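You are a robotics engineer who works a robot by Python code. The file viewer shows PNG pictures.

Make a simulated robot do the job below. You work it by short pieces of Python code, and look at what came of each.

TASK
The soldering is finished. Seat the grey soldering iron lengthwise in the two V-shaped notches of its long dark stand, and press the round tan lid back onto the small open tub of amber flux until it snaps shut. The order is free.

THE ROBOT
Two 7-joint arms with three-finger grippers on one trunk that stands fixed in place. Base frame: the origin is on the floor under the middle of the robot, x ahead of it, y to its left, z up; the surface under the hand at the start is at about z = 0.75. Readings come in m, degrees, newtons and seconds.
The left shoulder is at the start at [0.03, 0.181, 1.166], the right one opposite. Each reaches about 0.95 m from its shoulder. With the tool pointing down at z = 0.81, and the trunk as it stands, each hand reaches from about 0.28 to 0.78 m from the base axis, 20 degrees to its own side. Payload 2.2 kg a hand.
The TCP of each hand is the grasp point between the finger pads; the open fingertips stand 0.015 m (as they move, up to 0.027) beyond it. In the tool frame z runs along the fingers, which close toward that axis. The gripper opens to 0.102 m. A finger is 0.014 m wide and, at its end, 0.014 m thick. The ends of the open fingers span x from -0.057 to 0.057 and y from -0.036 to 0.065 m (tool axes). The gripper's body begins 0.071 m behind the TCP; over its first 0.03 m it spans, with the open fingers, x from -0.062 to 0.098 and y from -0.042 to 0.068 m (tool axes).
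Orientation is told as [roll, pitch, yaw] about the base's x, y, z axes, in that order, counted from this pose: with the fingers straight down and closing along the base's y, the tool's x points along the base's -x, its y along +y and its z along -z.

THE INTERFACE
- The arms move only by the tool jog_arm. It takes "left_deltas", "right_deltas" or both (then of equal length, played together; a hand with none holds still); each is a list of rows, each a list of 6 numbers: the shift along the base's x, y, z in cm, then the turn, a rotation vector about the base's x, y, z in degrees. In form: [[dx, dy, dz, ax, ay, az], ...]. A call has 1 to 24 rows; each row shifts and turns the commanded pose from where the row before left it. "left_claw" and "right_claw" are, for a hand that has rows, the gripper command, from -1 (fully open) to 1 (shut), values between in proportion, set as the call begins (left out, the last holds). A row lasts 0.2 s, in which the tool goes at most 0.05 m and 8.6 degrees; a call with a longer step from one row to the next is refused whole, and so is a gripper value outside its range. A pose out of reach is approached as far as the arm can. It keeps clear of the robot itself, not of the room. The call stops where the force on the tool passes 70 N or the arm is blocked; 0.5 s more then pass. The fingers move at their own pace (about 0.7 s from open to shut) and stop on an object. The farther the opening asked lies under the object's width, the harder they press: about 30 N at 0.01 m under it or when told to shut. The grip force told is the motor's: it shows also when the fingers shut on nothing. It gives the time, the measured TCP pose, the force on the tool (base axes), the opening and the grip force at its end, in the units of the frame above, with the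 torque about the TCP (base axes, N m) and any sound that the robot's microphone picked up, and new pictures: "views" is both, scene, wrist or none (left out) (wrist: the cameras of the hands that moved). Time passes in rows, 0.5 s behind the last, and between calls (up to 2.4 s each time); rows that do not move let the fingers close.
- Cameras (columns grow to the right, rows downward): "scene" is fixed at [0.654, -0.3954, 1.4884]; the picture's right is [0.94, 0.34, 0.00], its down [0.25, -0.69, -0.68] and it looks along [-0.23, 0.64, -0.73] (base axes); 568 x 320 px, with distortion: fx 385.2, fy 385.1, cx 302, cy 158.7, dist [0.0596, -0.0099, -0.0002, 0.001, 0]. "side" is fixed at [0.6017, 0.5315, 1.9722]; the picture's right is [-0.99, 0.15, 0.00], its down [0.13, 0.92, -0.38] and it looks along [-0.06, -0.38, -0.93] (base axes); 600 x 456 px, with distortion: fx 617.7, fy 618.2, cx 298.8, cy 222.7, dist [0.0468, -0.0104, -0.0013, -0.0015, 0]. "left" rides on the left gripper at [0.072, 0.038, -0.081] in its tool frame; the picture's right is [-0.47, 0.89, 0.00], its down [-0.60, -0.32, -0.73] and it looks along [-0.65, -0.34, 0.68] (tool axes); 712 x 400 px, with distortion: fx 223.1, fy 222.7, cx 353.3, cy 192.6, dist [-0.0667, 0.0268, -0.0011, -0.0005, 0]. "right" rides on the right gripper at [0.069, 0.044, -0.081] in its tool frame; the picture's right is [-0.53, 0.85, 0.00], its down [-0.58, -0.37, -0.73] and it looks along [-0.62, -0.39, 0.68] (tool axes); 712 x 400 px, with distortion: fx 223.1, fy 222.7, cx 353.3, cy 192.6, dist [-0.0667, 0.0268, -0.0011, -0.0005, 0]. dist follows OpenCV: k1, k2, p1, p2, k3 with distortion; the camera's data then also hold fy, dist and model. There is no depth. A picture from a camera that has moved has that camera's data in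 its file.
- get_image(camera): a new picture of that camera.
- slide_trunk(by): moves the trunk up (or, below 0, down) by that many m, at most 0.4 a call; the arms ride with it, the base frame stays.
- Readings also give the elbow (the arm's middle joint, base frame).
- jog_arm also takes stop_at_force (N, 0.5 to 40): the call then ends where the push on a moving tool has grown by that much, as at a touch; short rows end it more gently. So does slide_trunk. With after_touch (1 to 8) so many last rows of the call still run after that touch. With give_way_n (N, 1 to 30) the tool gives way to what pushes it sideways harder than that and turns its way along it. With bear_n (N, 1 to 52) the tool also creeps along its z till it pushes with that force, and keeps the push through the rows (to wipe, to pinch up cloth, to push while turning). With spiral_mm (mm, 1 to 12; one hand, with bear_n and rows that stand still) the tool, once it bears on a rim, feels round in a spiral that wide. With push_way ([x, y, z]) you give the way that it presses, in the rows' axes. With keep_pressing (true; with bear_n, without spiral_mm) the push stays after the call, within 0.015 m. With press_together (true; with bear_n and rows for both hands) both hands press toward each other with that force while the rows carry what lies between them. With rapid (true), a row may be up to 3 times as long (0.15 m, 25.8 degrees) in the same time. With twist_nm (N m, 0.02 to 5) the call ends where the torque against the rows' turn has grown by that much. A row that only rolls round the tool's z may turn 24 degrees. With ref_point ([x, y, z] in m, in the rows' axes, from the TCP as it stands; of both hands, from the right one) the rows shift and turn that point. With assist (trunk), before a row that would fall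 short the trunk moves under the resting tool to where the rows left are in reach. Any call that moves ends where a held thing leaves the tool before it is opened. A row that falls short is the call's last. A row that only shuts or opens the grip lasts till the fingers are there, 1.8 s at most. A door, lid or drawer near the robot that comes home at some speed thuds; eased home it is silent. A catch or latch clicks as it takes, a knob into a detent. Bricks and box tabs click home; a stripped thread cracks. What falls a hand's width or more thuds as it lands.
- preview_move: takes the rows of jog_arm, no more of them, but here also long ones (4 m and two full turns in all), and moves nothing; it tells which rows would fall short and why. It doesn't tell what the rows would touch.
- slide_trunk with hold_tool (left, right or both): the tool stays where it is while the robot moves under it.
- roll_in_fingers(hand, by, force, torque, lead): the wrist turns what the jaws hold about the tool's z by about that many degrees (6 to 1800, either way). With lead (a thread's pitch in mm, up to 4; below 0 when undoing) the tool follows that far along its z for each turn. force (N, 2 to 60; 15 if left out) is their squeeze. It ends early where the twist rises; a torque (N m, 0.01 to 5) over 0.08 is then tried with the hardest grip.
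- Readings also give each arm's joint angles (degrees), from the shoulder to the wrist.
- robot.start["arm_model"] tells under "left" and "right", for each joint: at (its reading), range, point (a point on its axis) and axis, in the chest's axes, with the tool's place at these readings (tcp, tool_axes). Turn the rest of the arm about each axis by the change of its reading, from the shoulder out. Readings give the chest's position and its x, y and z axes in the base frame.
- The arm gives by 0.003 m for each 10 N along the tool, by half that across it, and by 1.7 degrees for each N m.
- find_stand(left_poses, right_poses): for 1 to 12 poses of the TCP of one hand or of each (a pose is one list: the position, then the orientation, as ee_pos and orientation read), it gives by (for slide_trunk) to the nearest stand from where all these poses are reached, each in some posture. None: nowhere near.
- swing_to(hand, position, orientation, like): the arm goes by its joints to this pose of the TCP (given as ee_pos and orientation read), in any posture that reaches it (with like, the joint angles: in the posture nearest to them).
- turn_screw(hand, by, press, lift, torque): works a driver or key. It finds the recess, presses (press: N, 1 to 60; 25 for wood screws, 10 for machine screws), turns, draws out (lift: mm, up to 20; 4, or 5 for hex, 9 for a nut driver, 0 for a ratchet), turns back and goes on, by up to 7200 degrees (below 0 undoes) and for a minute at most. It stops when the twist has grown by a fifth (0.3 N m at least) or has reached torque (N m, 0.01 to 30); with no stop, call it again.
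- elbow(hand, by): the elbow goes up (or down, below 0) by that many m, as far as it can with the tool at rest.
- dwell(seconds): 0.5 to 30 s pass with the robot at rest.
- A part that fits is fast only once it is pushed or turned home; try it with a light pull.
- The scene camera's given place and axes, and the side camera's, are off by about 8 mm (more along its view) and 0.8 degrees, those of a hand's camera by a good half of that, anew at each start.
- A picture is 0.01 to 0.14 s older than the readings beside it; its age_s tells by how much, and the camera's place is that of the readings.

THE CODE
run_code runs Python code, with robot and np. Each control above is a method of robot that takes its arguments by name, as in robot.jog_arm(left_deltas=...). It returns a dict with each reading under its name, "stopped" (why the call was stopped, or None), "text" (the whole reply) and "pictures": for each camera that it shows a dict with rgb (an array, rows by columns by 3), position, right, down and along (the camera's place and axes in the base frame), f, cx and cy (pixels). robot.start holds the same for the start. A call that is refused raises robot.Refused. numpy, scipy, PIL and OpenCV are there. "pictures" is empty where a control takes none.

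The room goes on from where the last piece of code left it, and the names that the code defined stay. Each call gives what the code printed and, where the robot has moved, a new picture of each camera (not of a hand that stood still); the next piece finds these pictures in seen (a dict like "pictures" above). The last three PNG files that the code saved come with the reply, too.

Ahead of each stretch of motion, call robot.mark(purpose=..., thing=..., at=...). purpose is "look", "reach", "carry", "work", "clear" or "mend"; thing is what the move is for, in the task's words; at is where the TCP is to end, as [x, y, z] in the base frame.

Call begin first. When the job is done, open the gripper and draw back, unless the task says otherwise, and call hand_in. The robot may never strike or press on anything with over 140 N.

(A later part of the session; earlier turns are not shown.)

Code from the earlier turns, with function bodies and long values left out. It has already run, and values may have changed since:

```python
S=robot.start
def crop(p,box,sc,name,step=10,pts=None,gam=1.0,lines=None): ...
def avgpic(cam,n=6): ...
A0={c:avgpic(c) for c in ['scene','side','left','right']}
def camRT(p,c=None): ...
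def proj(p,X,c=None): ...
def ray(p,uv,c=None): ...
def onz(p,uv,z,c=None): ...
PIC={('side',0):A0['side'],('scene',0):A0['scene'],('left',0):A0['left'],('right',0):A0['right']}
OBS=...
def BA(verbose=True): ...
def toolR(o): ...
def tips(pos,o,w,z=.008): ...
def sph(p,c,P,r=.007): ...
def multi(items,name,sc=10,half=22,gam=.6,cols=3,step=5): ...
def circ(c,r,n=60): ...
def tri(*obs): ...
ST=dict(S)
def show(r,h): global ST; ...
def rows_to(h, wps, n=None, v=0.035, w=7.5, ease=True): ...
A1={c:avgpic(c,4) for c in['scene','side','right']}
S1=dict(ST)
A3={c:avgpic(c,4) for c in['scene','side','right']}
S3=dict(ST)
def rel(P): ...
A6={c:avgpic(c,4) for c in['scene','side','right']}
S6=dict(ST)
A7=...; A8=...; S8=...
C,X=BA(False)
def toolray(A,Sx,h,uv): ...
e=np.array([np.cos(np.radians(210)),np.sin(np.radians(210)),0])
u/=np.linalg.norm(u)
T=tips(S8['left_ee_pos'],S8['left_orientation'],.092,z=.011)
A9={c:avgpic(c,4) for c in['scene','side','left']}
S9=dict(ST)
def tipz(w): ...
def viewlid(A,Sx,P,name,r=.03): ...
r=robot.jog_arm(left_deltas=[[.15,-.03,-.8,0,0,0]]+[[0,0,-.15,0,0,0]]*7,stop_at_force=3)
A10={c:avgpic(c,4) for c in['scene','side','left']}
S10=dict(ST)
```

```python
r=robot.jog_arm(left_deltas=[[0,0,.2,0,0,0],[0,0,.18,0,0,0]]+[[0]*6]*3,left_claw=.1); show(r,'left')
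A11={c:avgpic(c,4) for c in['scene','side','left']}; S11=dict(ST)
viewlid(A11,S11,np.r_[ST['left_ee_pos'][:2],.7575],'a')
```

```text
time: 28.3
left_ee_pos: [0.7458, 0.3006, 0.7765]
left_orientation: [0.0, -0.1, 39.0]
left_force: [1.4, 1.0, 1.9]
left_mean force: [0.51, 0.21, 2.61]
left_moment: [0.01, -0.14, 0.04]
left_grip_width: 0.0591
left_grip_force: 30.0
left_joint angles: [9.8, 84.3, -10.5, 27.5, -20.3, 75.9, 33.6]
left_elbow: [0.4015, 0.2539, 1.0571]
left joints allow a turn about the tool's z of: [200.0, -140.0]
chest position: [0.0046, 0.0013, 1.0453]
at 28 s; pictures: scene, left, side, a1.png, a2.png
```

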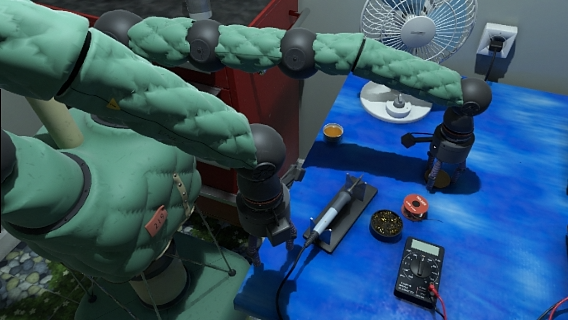

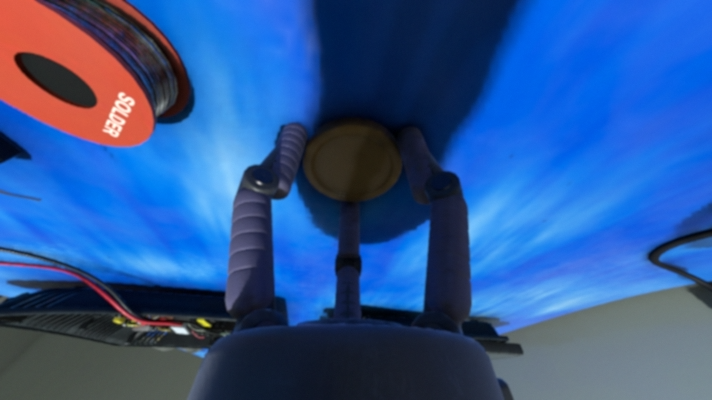

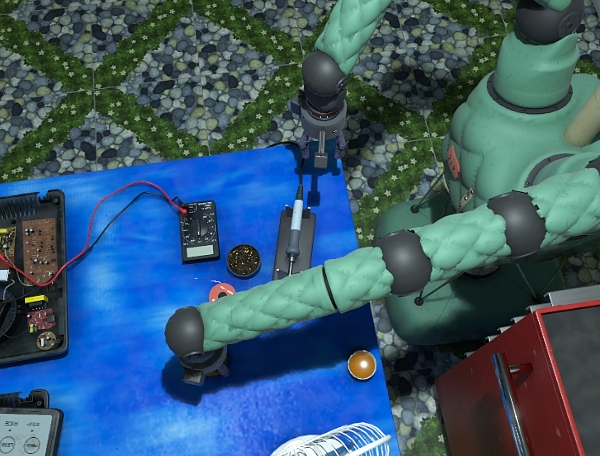

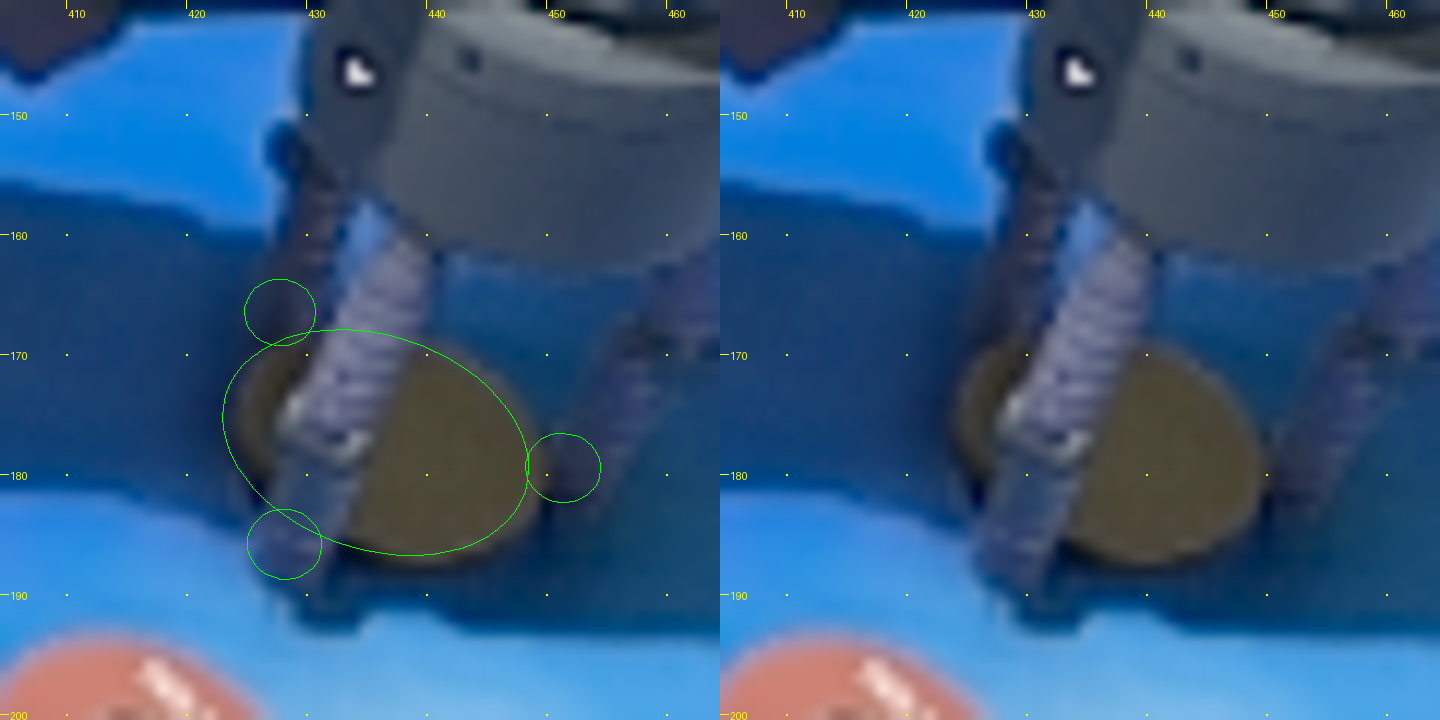

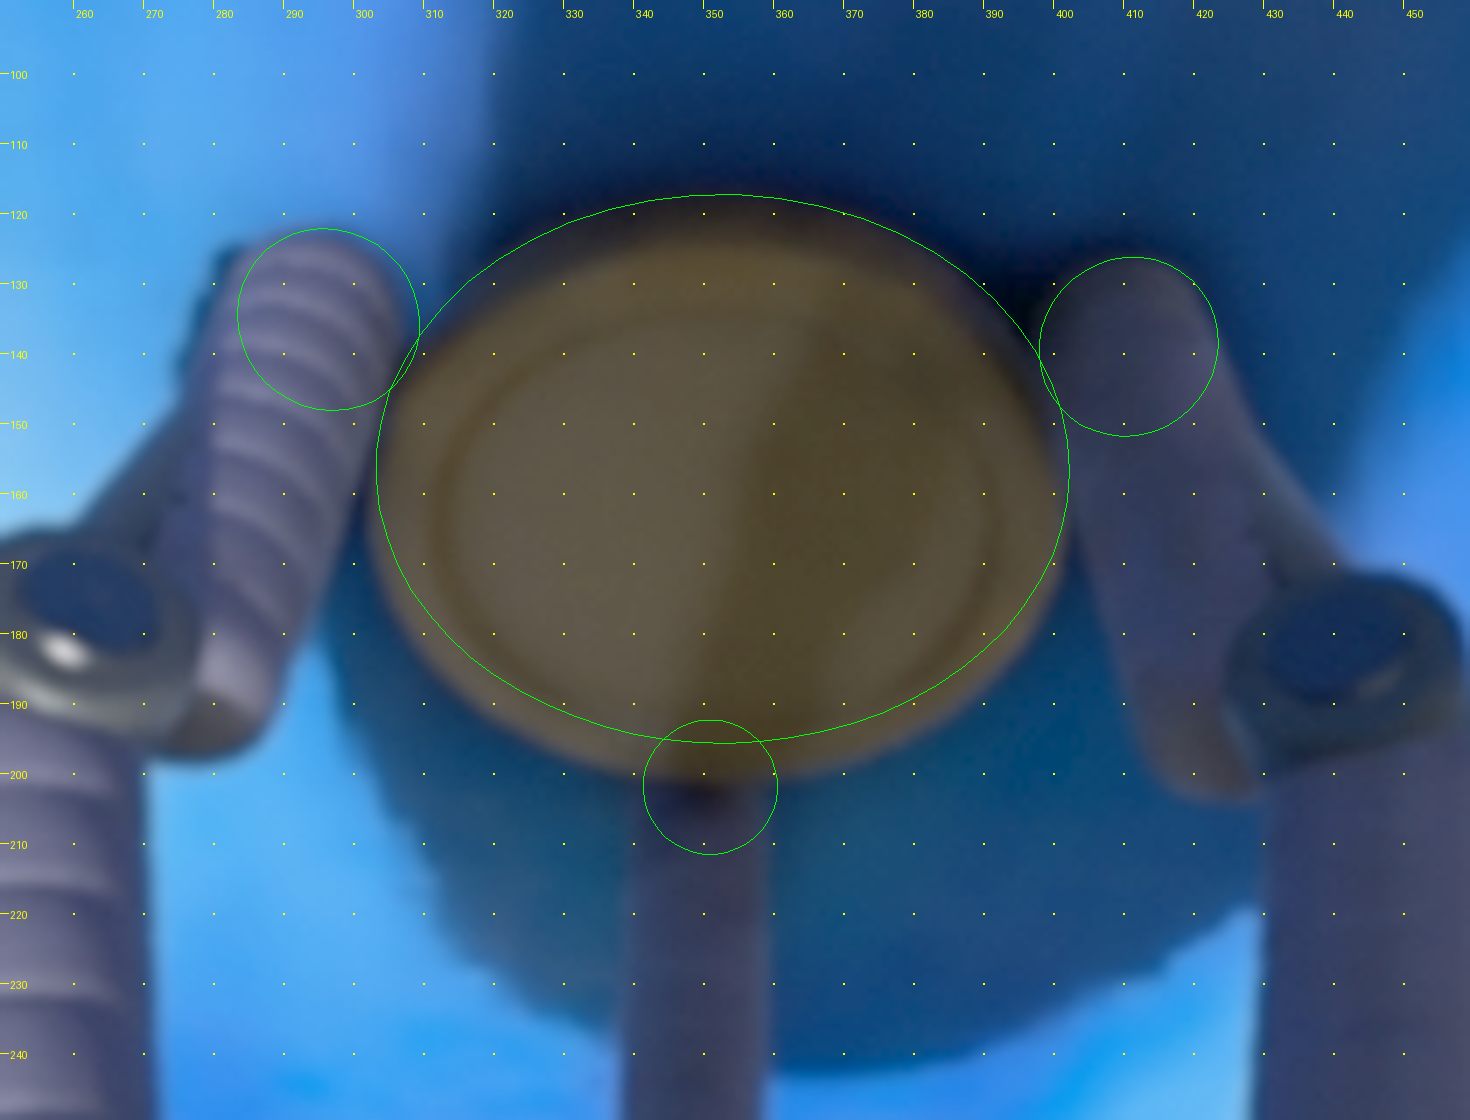

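```python
robot.mark(purpose='carry',thing='round tan lid',at=[.461,.358,.796])
r=robot.jog_arm(left_deltas=rows_to('left',[[.738,.300,.805,0,0,39],[.66,.315,.845,0,0,39],[.49,.355,.845,0,0,39]],v=.034)); show(r,'left')
A12={c:avgpic(c,4) for c in['scene','side','left']}; S12=dict(ST)
crop(A12['left'],(250,20,460,230),7,'a.png',gam=.7,lines=[proj(A12['left'],circ(X['tub'],.027),C['left'])])
multi([(A12['scene'],(342,118))],'b.png',sc=14,half=34,cols=1,step=10)
```

```text
time: 31.6
left_ee_pos: [0.4907, 0.3561, 0.8441]
left_orientation: [0.0, 0.0, 38.9]
left_force: [-0.1, 0.2, 0.2]
left_moment: [-0.01, 0.02, 0.01]
left_grip_width: 0.0591
left_grip_force: 29.9
left_joint angles: [18.5, 24.2, 9.3, 101.7, -29.1, 41.9, 41.9]
left_elbow: [0.2324, 0.3517, 1.3114]
left joints allow a turn about the tool's z of: [210.0, -130.0]
chest position: [0.0029, 0.0016, 1.0454]
at 32 s; pictures: scene, left, side, a.png, b.png
```

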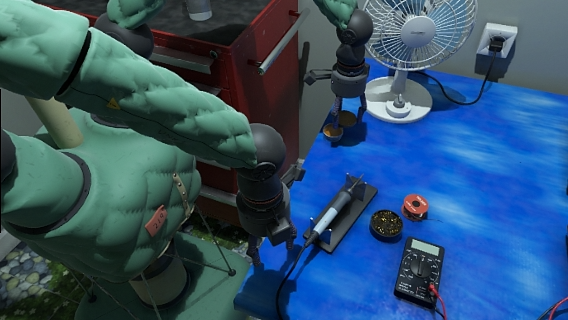

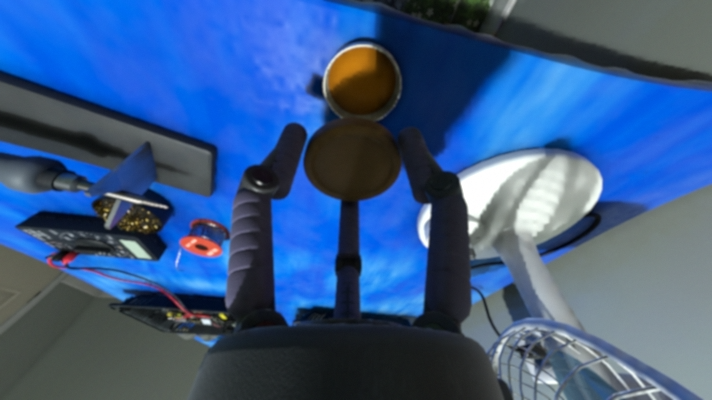

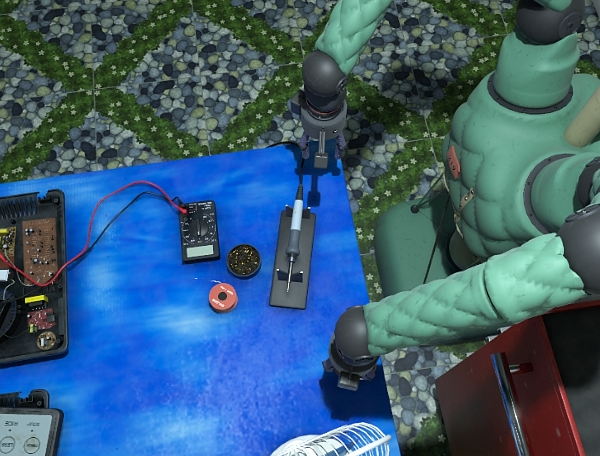

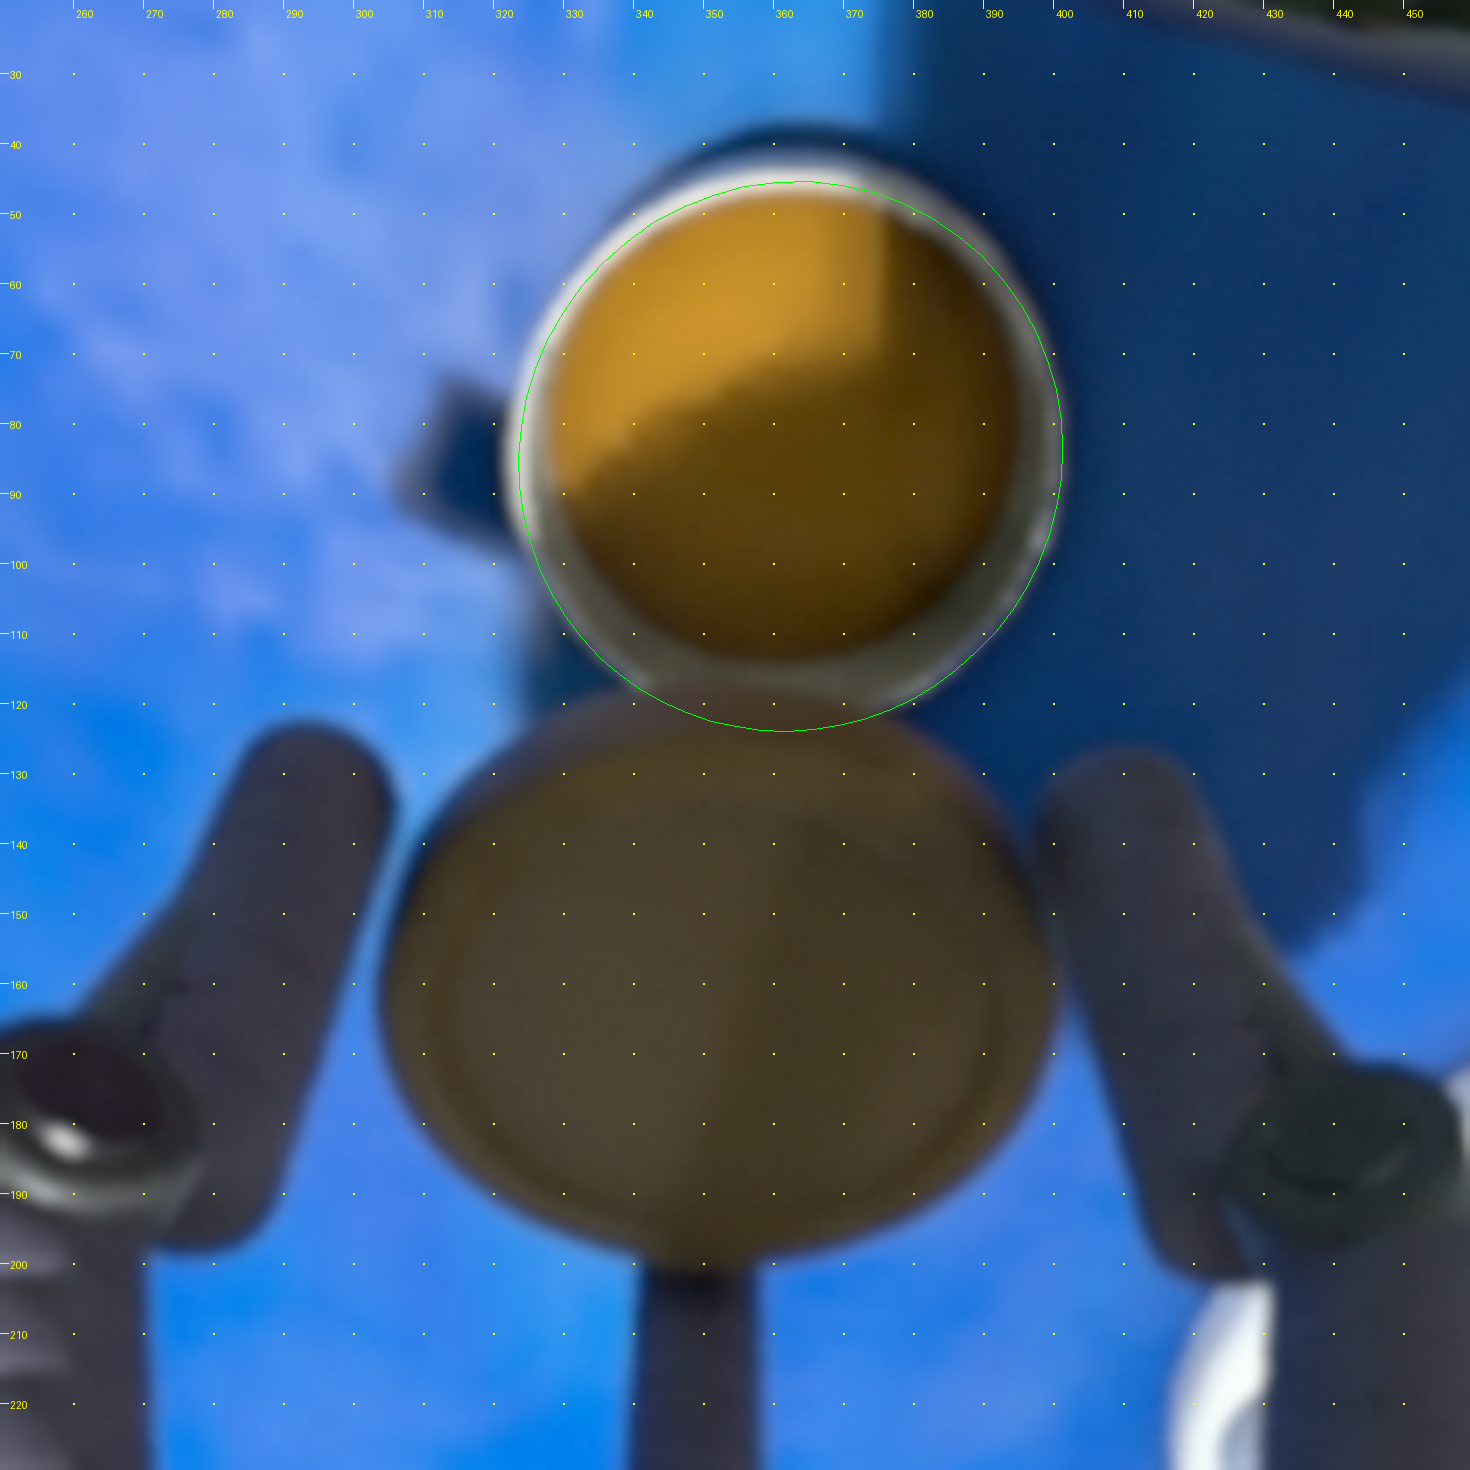

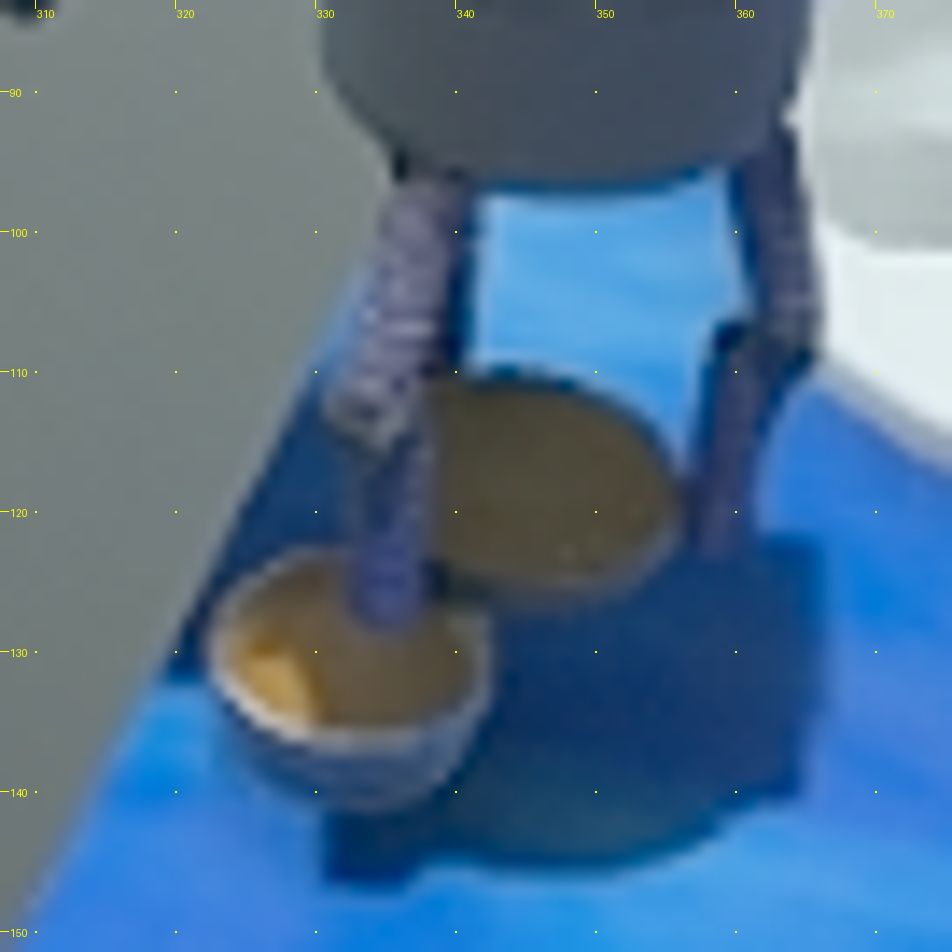

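```python
from scipy.ndimage import map_coordinates, gaussian_filter1d
def fitc(P):
    A=np.c_[2*P[:,:2],np.ones(len(P))]; s=np.linalg.lstsq(A,(P[:,:2]**2).sum(1),rcond=None)[0]; r=np.sqrt(s[2]+s[0]**2+s[1]**2)
    return s[:2].round(4),round(r,4),round(np.std(np.linalg.norm(P[:,:2]-s[:2],axis=1)),5)
lidpx=[(303.3,161),(351,200.7),(400.7,162),(310,182),(325,194.3),(380,194),(393,182.5),(352,124)]
tubpx=[(321.5,85),(402,84),(362,43),(330,109),(340,118),(380,119.5),(393,108.5),(333,56),(390,55)]
p=A12['left']; Rt=toolR(S12['left_orientation']); tcp=p['position']-Rt@np.array([.072,.038,-.081]); print('tcp by camera',tcp.round(4),S12['left_ee_pos'])
for z in(.823,.825,.827): print('lid',z,fitc(onz(p,lidpx,z,C['left'])))
for z in(.770,.773,.776): print('tub',z,fitc(onz(p,tubpx,z,C['left'])))
# the lid on the table, earlier pictures
for A,px in[(A9,[(302,159),(396,160),(349,197.5),(349,124)]),(A10,[(299.3,171),(400.3,171),(350,210),(350,135)])]:
    for z in(.7555,.7575): print('table',z,fitc(onz(A['left'],px,z,C['left'])))
print('side lid',fitc(onz(A0['side'],[(193.9,359.8),(224.7,358.5),(209.7,343.4),(208.5,375)],.7575,C['side'])),'tub',fitc(onz(A0['side'],[(347.2,364),(376,364.5),(361.3,349.4),(362,379.2)],.773,C['side'])))
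for z in(.823,.825,.827): print('scene lid',z,fitc(onz(A12['scene'],[(356.2,119.5),(343,110.2),(346,125.5),(353,123.5),(352,113.2)],z,C['scene'])))
```

```text
tcp by camera [0.488  0.3563 0.8442] [0.4907, 0.3561, 0.8441]
lid 0.823 (array([0.493 , 0.3574]), np.float64(0.0309), np.float64(0.00028))
lid 0.825 (array([0.4913, 0.3571]), np.float64(0.0303), np.float64(0.00027))
lid 0.827 (array([0.4897, 0.3568]), np.float64(0.0297), np.float64(0.00027))
tub 0.77 (array([0.4629, 0.3585]), np.float64(0.0283), np.float64(0.00015))
tub 0.773 (array([0.4618, 0.3581]), np.float64(0.0278), np.float64(0.00015))
tub 0.776 (array([0.4607, 0.3578]), np.float64(0.0272), np.float64(0.00014))
table 0.7555 (array([0.7543, 0.3   ]), np.float64(0.0315), np.float64(9e-05))
table 0.7575 (array([0.7527, 0.2997]), np.float64(0.031), np.float64(9e-05))
table 0.7555 (array([0.7544, 0.3011]), np.float64(0.0314), np.float64(5e-05))
table 0.7575 (array([0.7525, 0.3008]), np.float64(0.0308), np.float64(5e-05))
side lid (array([0.7506, 0.3014]), np.float64(0.0301), np.float64(0.00021)) tub (array([0.4619, 0.3586]), np.float64(0.0277), np.float64(0.00024))
scene lid 0.823 (array([0.4906, 0.3598]), np.float64(0.0298), np.float64(0.00092))
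scene lid 0.825 (array([0.4911, 0.3576]), np.float64(0.0297), np.float64(0.00092))
scene lid 0.827 (array([0.4916, 0.3553]), np.float64(0.0296), np.float64(0.00091))
at 32 s; pictures: none, as the robot has not moved
```

```python
r=robot.jog_arm(left_deltas=[[-1.2,.04,-.8,0,0,0],[-1.4,.05,-1.7,0,0,0],[-.33,.01,-1.0,0,0,0],[0,0,-.35,0,0,0]]); show(r,'left')
A13={c:avgpic(c,4) for c in['scene','side','left']}; S13=dict(ST)
p=A13['left']; tcp=p['position']-toolR(S13['left_orientation'])@np.array([.072,.038,-.081]); print('tcp by camera',tcp.round(4))
lc=fitc(onz(p,lidpx,tcp[2]-.0192,C['left'])); print('lid',lc)
crop(p,(270,80,440,220),8,'a.png',gam=.6,lines=[proj(p,circ([*lc[0],.773],.0278),C['left'])[:],proj(p,circ([*lc[0],tcp[2]-.0192],.0303),C['left'])])
multi([(A13['scene'],(333,126)),(A13['scene'],(333,126),None,[proj(A13['scene'],circ([*X['tub'][:2],tcp[2]-.0192],.030),C['scene'])])],'b.png',sc=16,half=22,cols=2,step=10)
```

```text
time: 32.8
left_ee_pos: [0.4617, 0.3543, 0.8043]
left_orientation: [0.0, 0.0, 38.9]
left_force: [-0.7, 0.7, -0.2]
left_moment: [0.0, 0.01, 0.0]
left_grip_width: 0.0591
left_grip_force: 29.7
left_joint angles: [21.1, 23.6, 12.9, 105.4, -33.6, 35.2, 45.1]
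left_elbow: [0.2308, 0.3585, 1.301]
left joints allow a turn about the tool's z of: [210.0, -130.0]
chest position: [0.0028, 0.0016, 1.0454]
tcp by camera [0.4626 0.3548 0.8045]
lid (array([0.4659, 0.3552]), np.float64(0.0303), np.float64(0.00027))
at 33 s; pictures: scene, left, side, a.png, b.png
```

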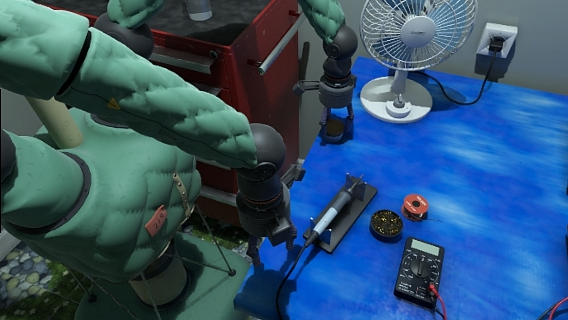

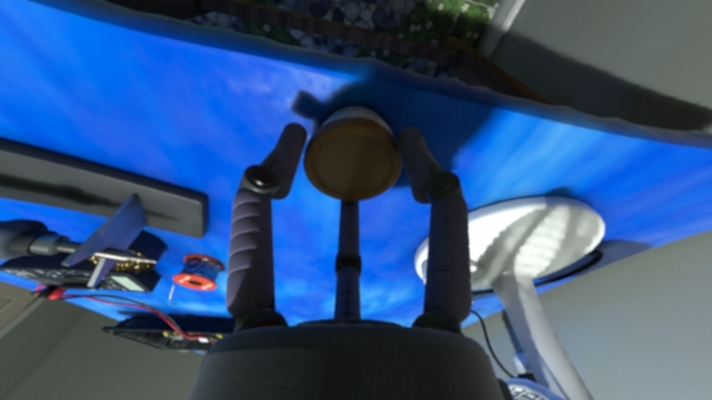

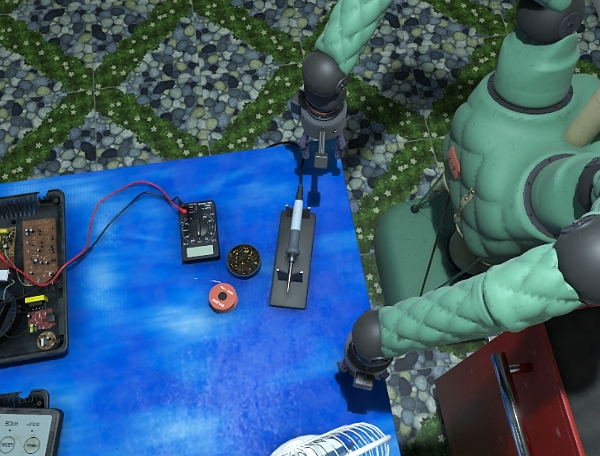

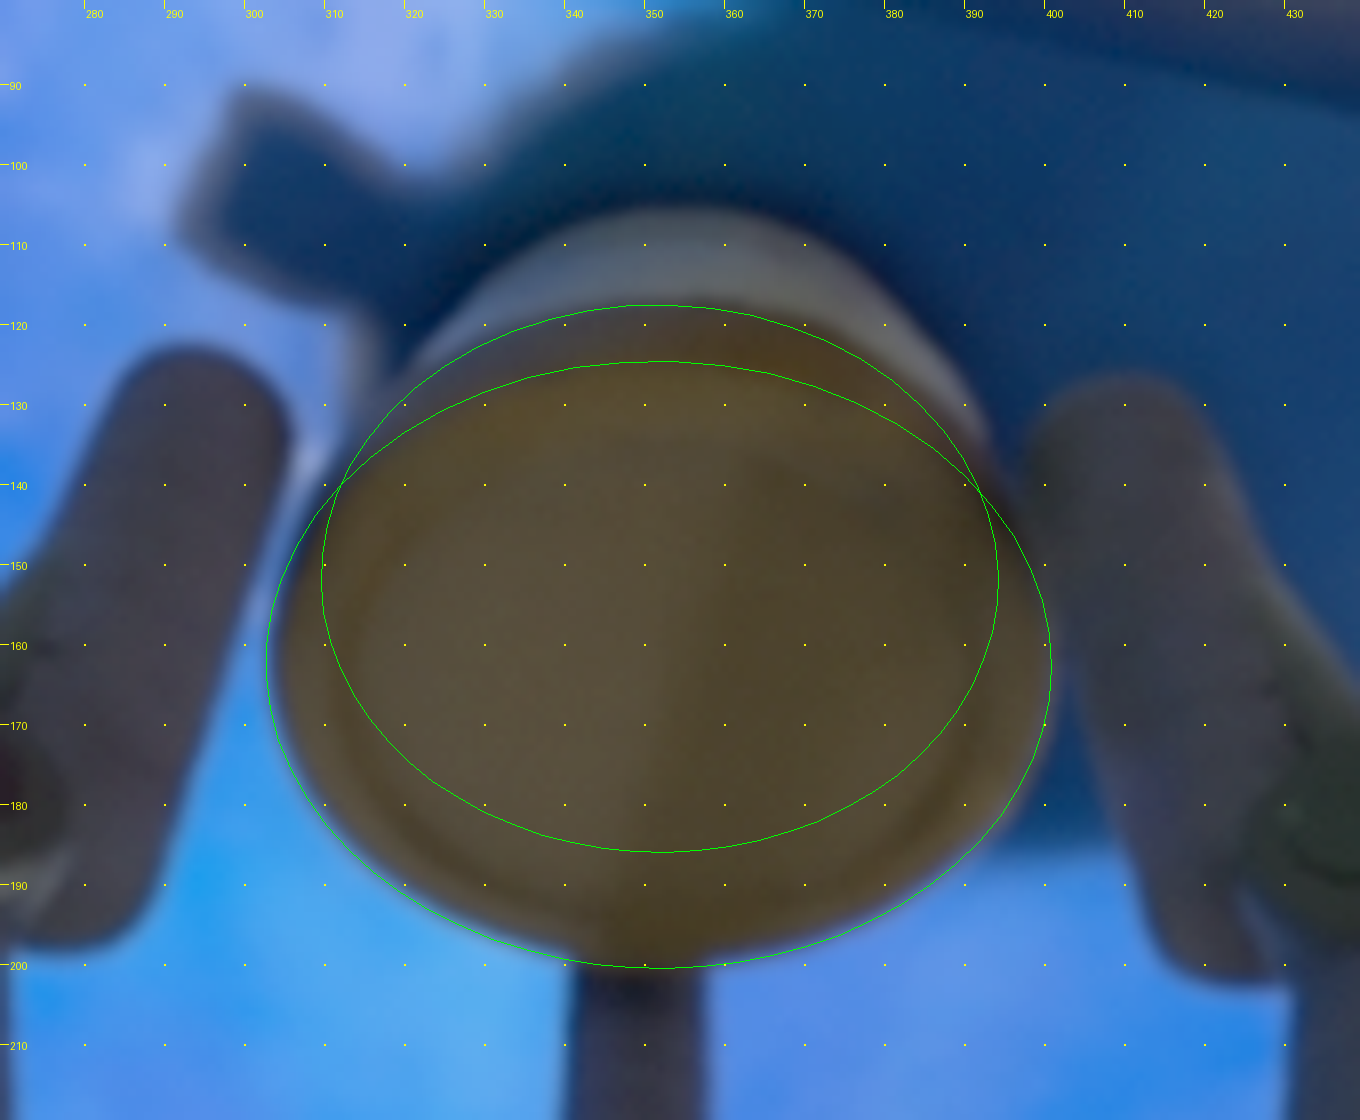

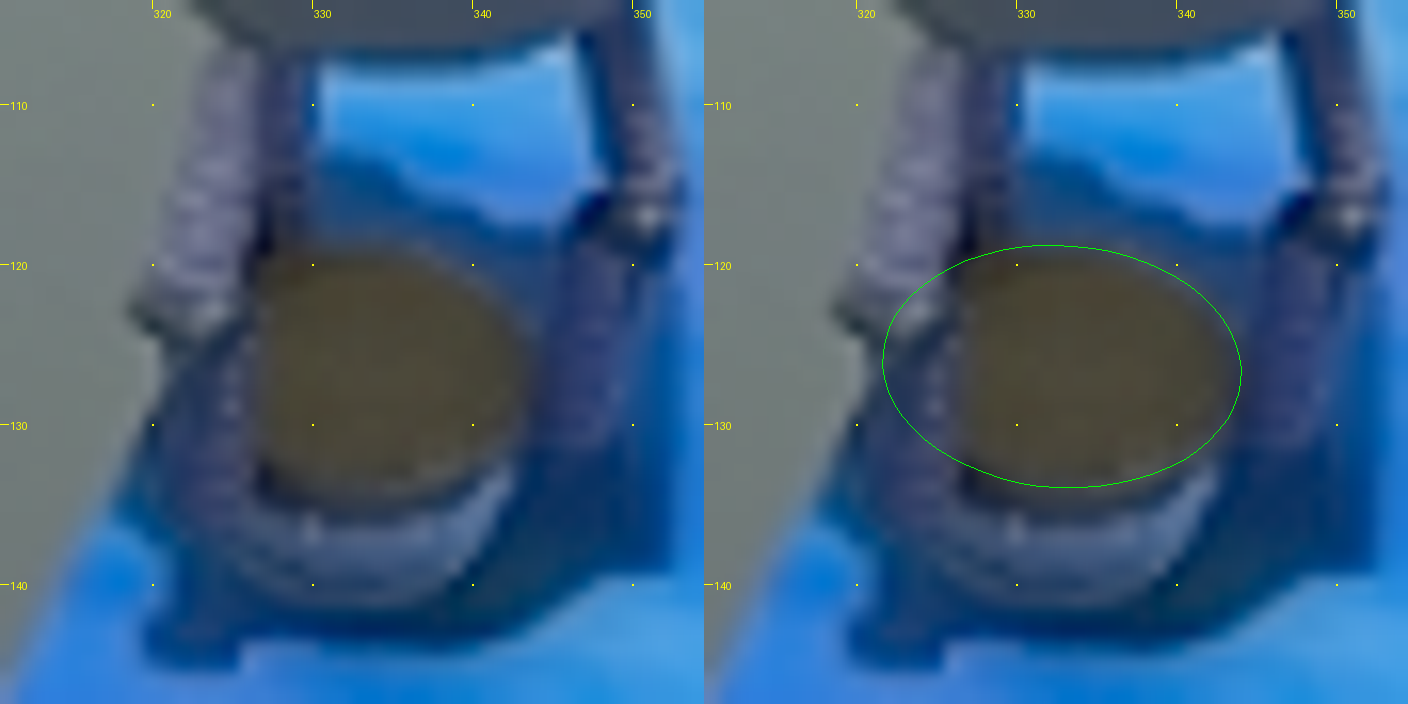

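```python
def edges(p,c0,angs,r0,r1,chan):
    img=chan(p['rgb'].astype(float)); out=[]
    for a in np.radians(angs):
        rr=np.arange(r0,r1,.1); u=c0[0]+rr*np.cos(a); v=c0[1]-rr*np.sin(a)
        g=gaussian_filter1d(map_coordinates(img,[v,u],order=3),5,order=1,mode='nearest'); i=np.argmin(g); out.append((u[i],v[i]))
    return np.array(out)
red=lambda a:a[...,0]+a[...,1]
p=A13['left']; E=edges(p,(355,146),np.arange(20,151,6),36,46,red)
for z in(.750,.753): print(z,fitc(onz(p,E[5:-2],z,C['left'])))
Q=onz(p,E,.773,C['left']); print(np.c_[E.round(1),(np.linalg.norm(Q[:,:2]-lc[0],axis=1)*1000).round(1),(np.linalg.norm(onz(p,E,.751,C['left'])[:,:2]-lc[0],axis=1)*1000).round(1)])
print('A12 bottom radius',np.linalg.norm(onz(A12['left'],[(363,40.5)],.751,C['left'])[0,:2]-[.4618,.3581]),'scene',np.linalg.norm(onz(A0['scene'],[(332.7,141.5)],.751,C['scene'])[0,:2]-X['tub'][:2]))
crop(p,(290,90,420,170),10,'a.png',gam=.6,pts=E,lines=[proj(p,circ([*lc[0],.773],.0278),C['left']),proj(p,circ([*lc[0],.751],.024),C['left'])])
```

```text
0.75 (array([0.465 , 0.3567]), np.float64(0.0236), np.float64(8e-05))
0.753 (array([0.4632, 0.3564]), np.float64(0.0231), np.float64(7e-05))
[[392.5 132.4  30.6  29.3]
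 [390.3 128.8  30.9  28.1]
 [388.1 125.3  31.4  27.2]
 [385.3 122.4  31.6  26.2]
 [382.6 119.4  32.1  25.6]
 [379.9 116.4  32.8  25.5]
 [376.9 113.5  33.5  25.4]
 [373.5 111.1  34.1  25.3]
 [370.  108.9  34.6  25.3]
 [366.1 107.4  34.9  25.2]
 [362.  106.4  35.   25. ]
 [357.8 105.9  35.   24.7]
 [353.6 105.8  34.9  24.5]
 [349.4 106.   34.8  24.4]
 [345.3 106.9  34.4  24.2]
 [341.1 107.9  34.1  24.1]
 [337.4 109.9  33.5  23.8]
 [333.9 112.2  32.7  23.4]
 [330.5 114.6  32.   23.4]
 [327.8 117.9  30.9  22.9]
 [324.8 120.7  30.2  23.3]
 [321.8 123.6  29.7  24. ]]
A12 bottom radius 0.02458533191438415 scene 0.023463773998622737
at 33 s; pictures: a.png
```

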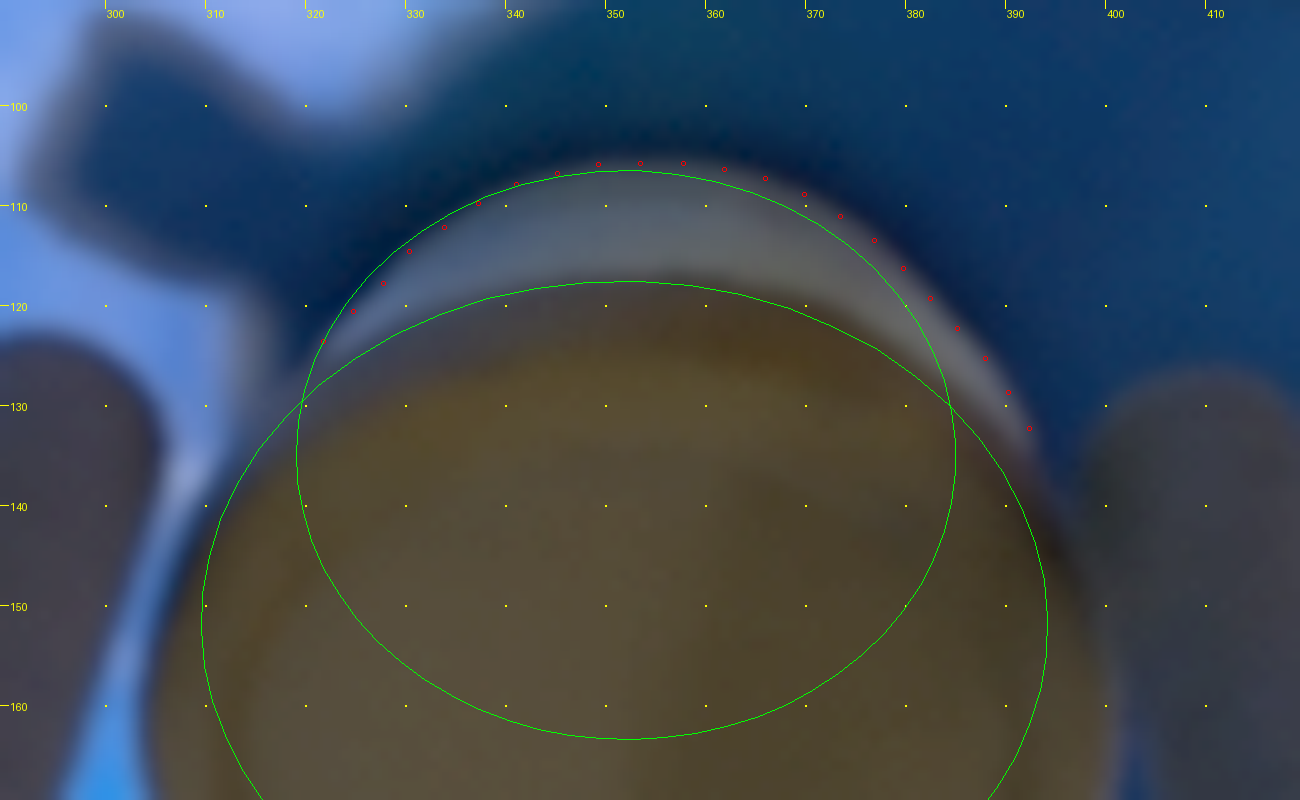

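```python
r=robot.jog_arm(left_deltas=[[-.06,.14,-.15,0,0,0]]+[[0,0,-.15,0,0,0]]*9,stop_at_force=6); show(r,'left')
A14={c:avgpic(c,4) for c in['scene','side','left']}; S14=dict(ST)
def look(A):
    p=A['left']; tcp=p['position']-toolR(ST['left_orientation'])@np.array([.072,.038,-.081]); print('tcp by camera',tcp.round(4))
    lc=fitc(onz(p,lidpx,tcp[2]-.0192,C['left']))
    crop(p,(270,80,440,220),8,'a.png',gam=.6,lines=[proj(p,circ([*lc[0],.751],.024),C['left'])[:],proj(p,circ([*lc[0],tcp[2]-.0192],.0303),C['left'])])
    multi([(A['scene'],(333,126)),(A['scene'],(333,126),None,[proj(A['scene'],circ([*X['tub'][:2],tcp[2]-.0192],.030),C['scene'])])],'b.png',sc=16,half=22,cols=2,step=10)
look(A14)
```

```text
time: 35.6
left_ee_pos: [0.4616, 0.3563, 0.794]
left_orientation: [0.1, 0.1, 38.9]
left_force: [-1.4, 1.1, 1.4]
left_moment: [0.04, 0.03, 0.0]
left_grip_width: 0.0591
left_grip_force: 29.6
left_joint angles: [21.7, 24.6, 13.6, 104.7, -34.6, 34.2, 45.7]
left_elbow: [0.238, 0.3611, 1.2954]
left joints allow a turn about the tool's z of: [220.0, -130.0]
chest position: [0.0027, 0.0016, 1.0454]
stopped in row 10 (left hand): the force on the tool changed by as much as was asked; the commanded pose now lies on the row's line, as far along as the tool got
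tcp by camera [0.4603 0.3575 0.7942]
at 36 s; pictures: scene, left, side, a.png, b.png
```

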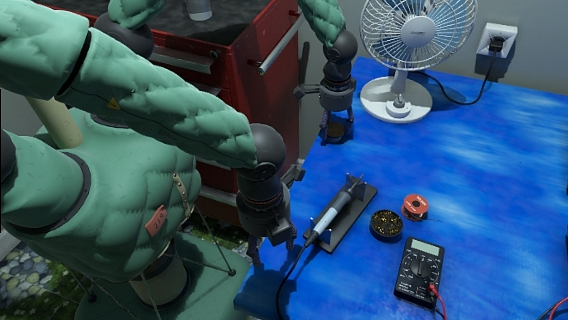

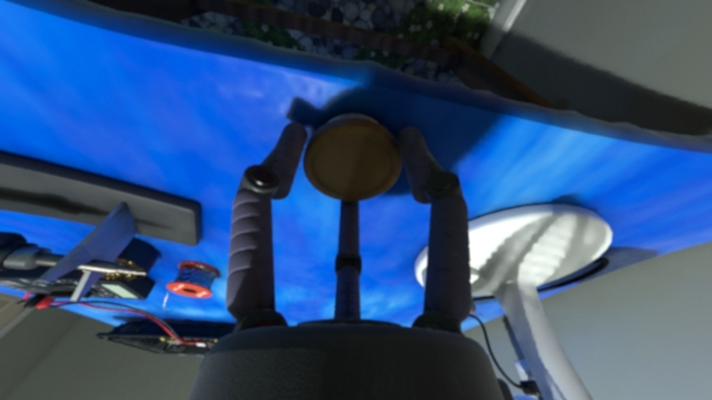

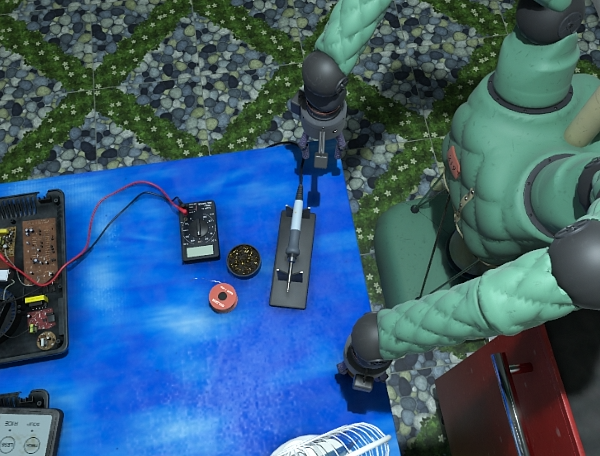

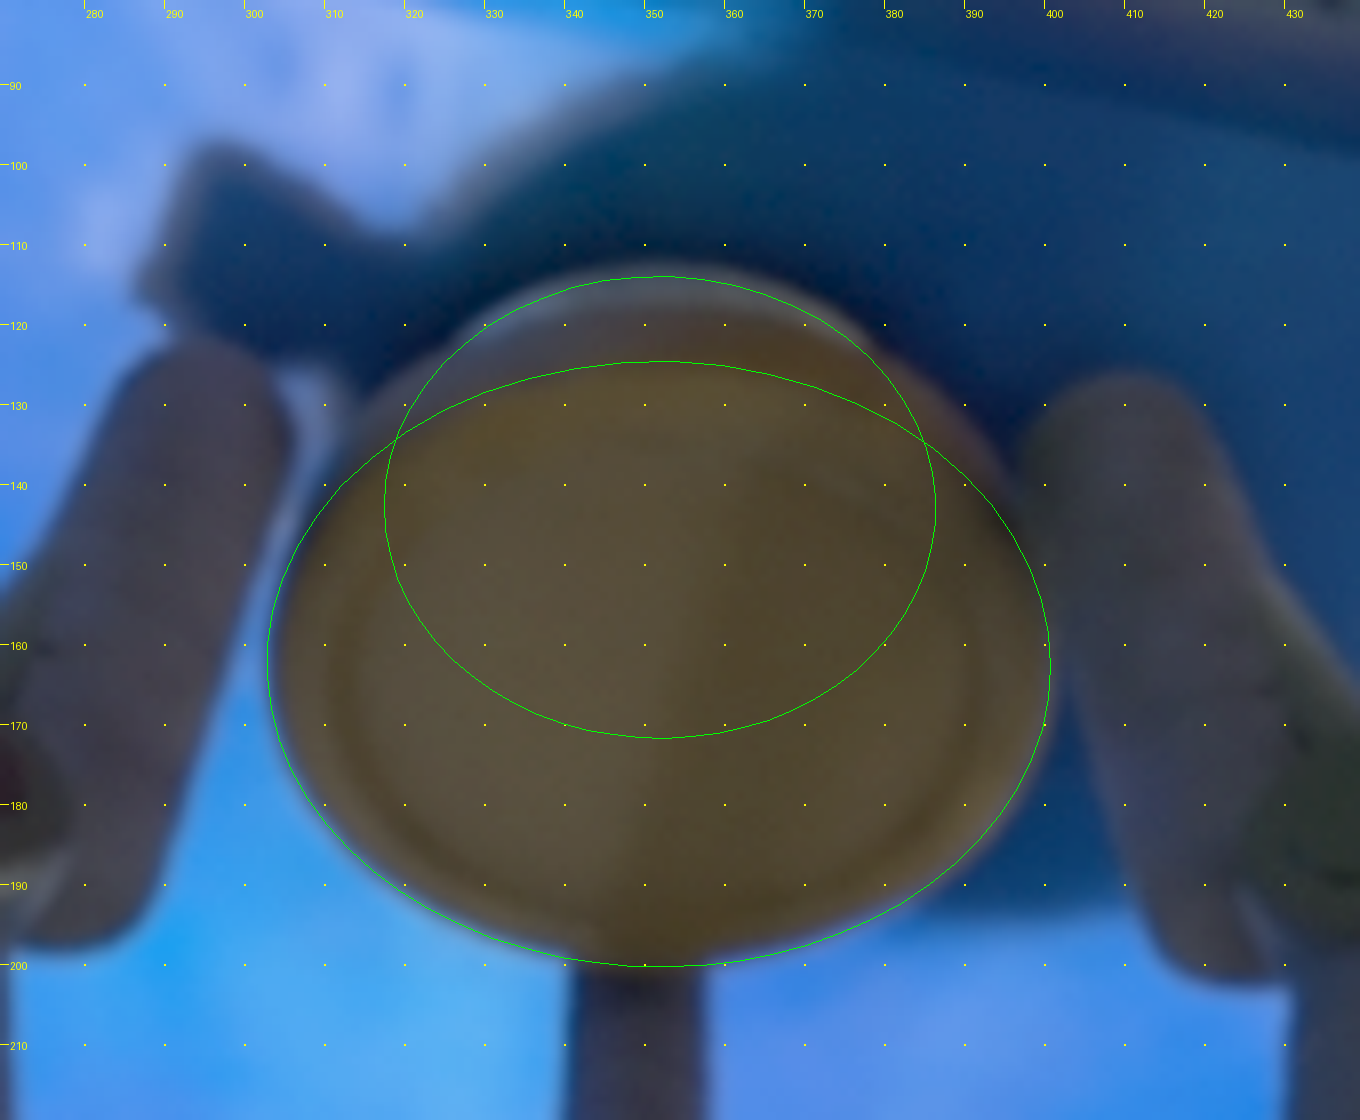

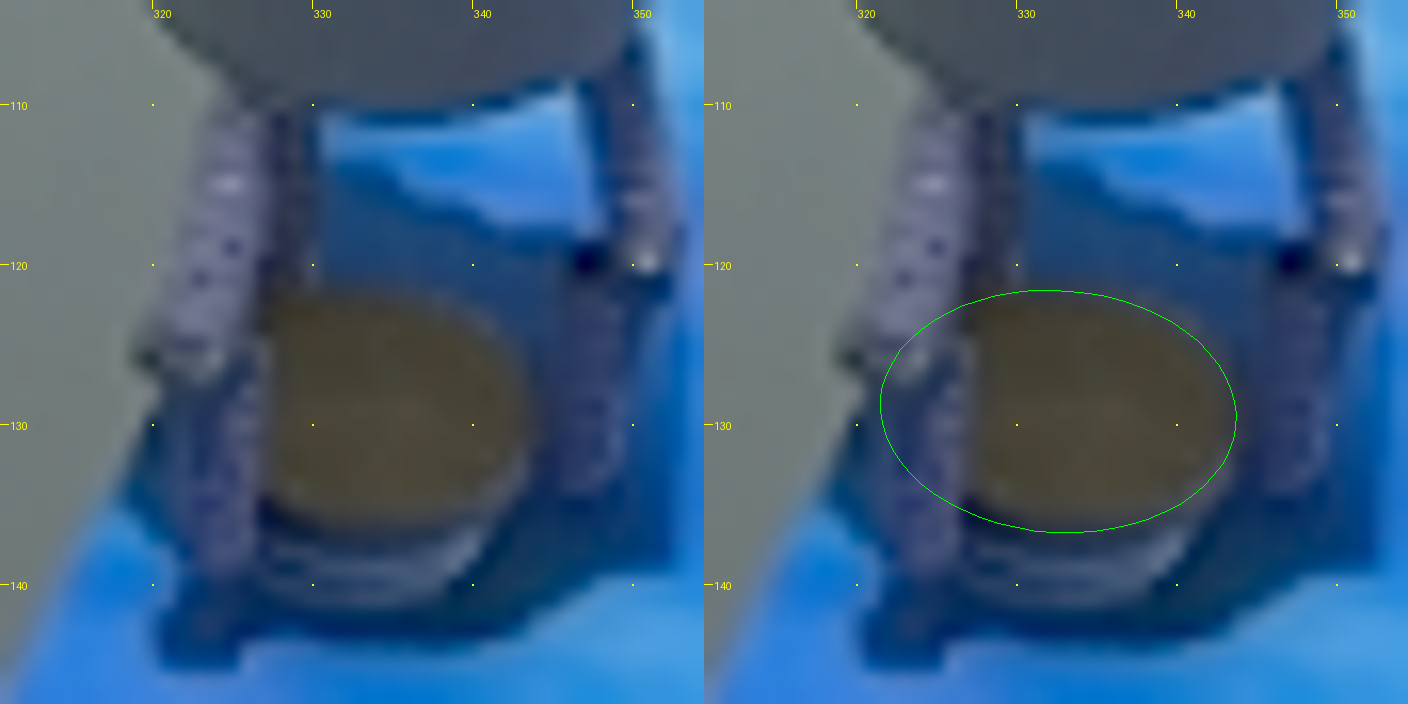

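```python
robot.mark(purpose='work',thing='round tan lid',at=[.461,.357,.792])
r=robot.jog_arm(left_deltas=[[0]*6]*5,bear_n=28); print(r['text']); ST.update({k:v for k,v in r.items() if k!='pictures'})
A15={c:avgpic(c,4) for c in['scene','side','left']}; S15=dict(ST)
look(A15)
```

```text
time: 36.9
left_ee_pos: [0.4627, 0.3562, 0.7909]
left_orientation: [0.2, -0.6, 39.0]
left_force: [-2.0, -0.7, 28.0]
left_mean force: [-2.35, 0.5, 18.18]
left_moment: [0.16, 0.01, -0.01]
left_grip_width: 0.059
left_grip_force: 29.6
left_joint angles: [21.8, 24.9, 14.1, 104.4, -35.9, 33.6, 46.9]
left_elbow: [0.243, 0.3621, 1.2929]
right_ee_pos: [0.4693, -0.0723, 0.8801]
right_orientation: [0.0, 0.5, -69.9]
right_force: [-0.5, -0.4, 0.3]
right_mean force: [-0.1, 0.07, -0.14]
right_moment: [-0.01, -0.01, 0.02]
right_grip_width: 0.0592
right_grip_force: 0.2
right_joint angles: [-15.8, 26.4, 12.9, 106.8, -28.2, 43.1, 108.1]
right_elbow: [0.2568, -0.2204, 1.3391]
left joints allow a turn about the tool's z of: [220.0, -130.0]
trunk travel left (down, up): [-0.13, 0.41]
chest position: [0.0013, -0.0, 1.0442]
chest axes: [[1.0, 0.0, -0.0012], [0.0, 1.0, 0.0003], [0.0012, -0.0003, 1.0]]
heard: snap
tcp by camera [0.4629 0.3574 0.7921]
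at 37 s; pictures: scene, side, a.png, b.png
```

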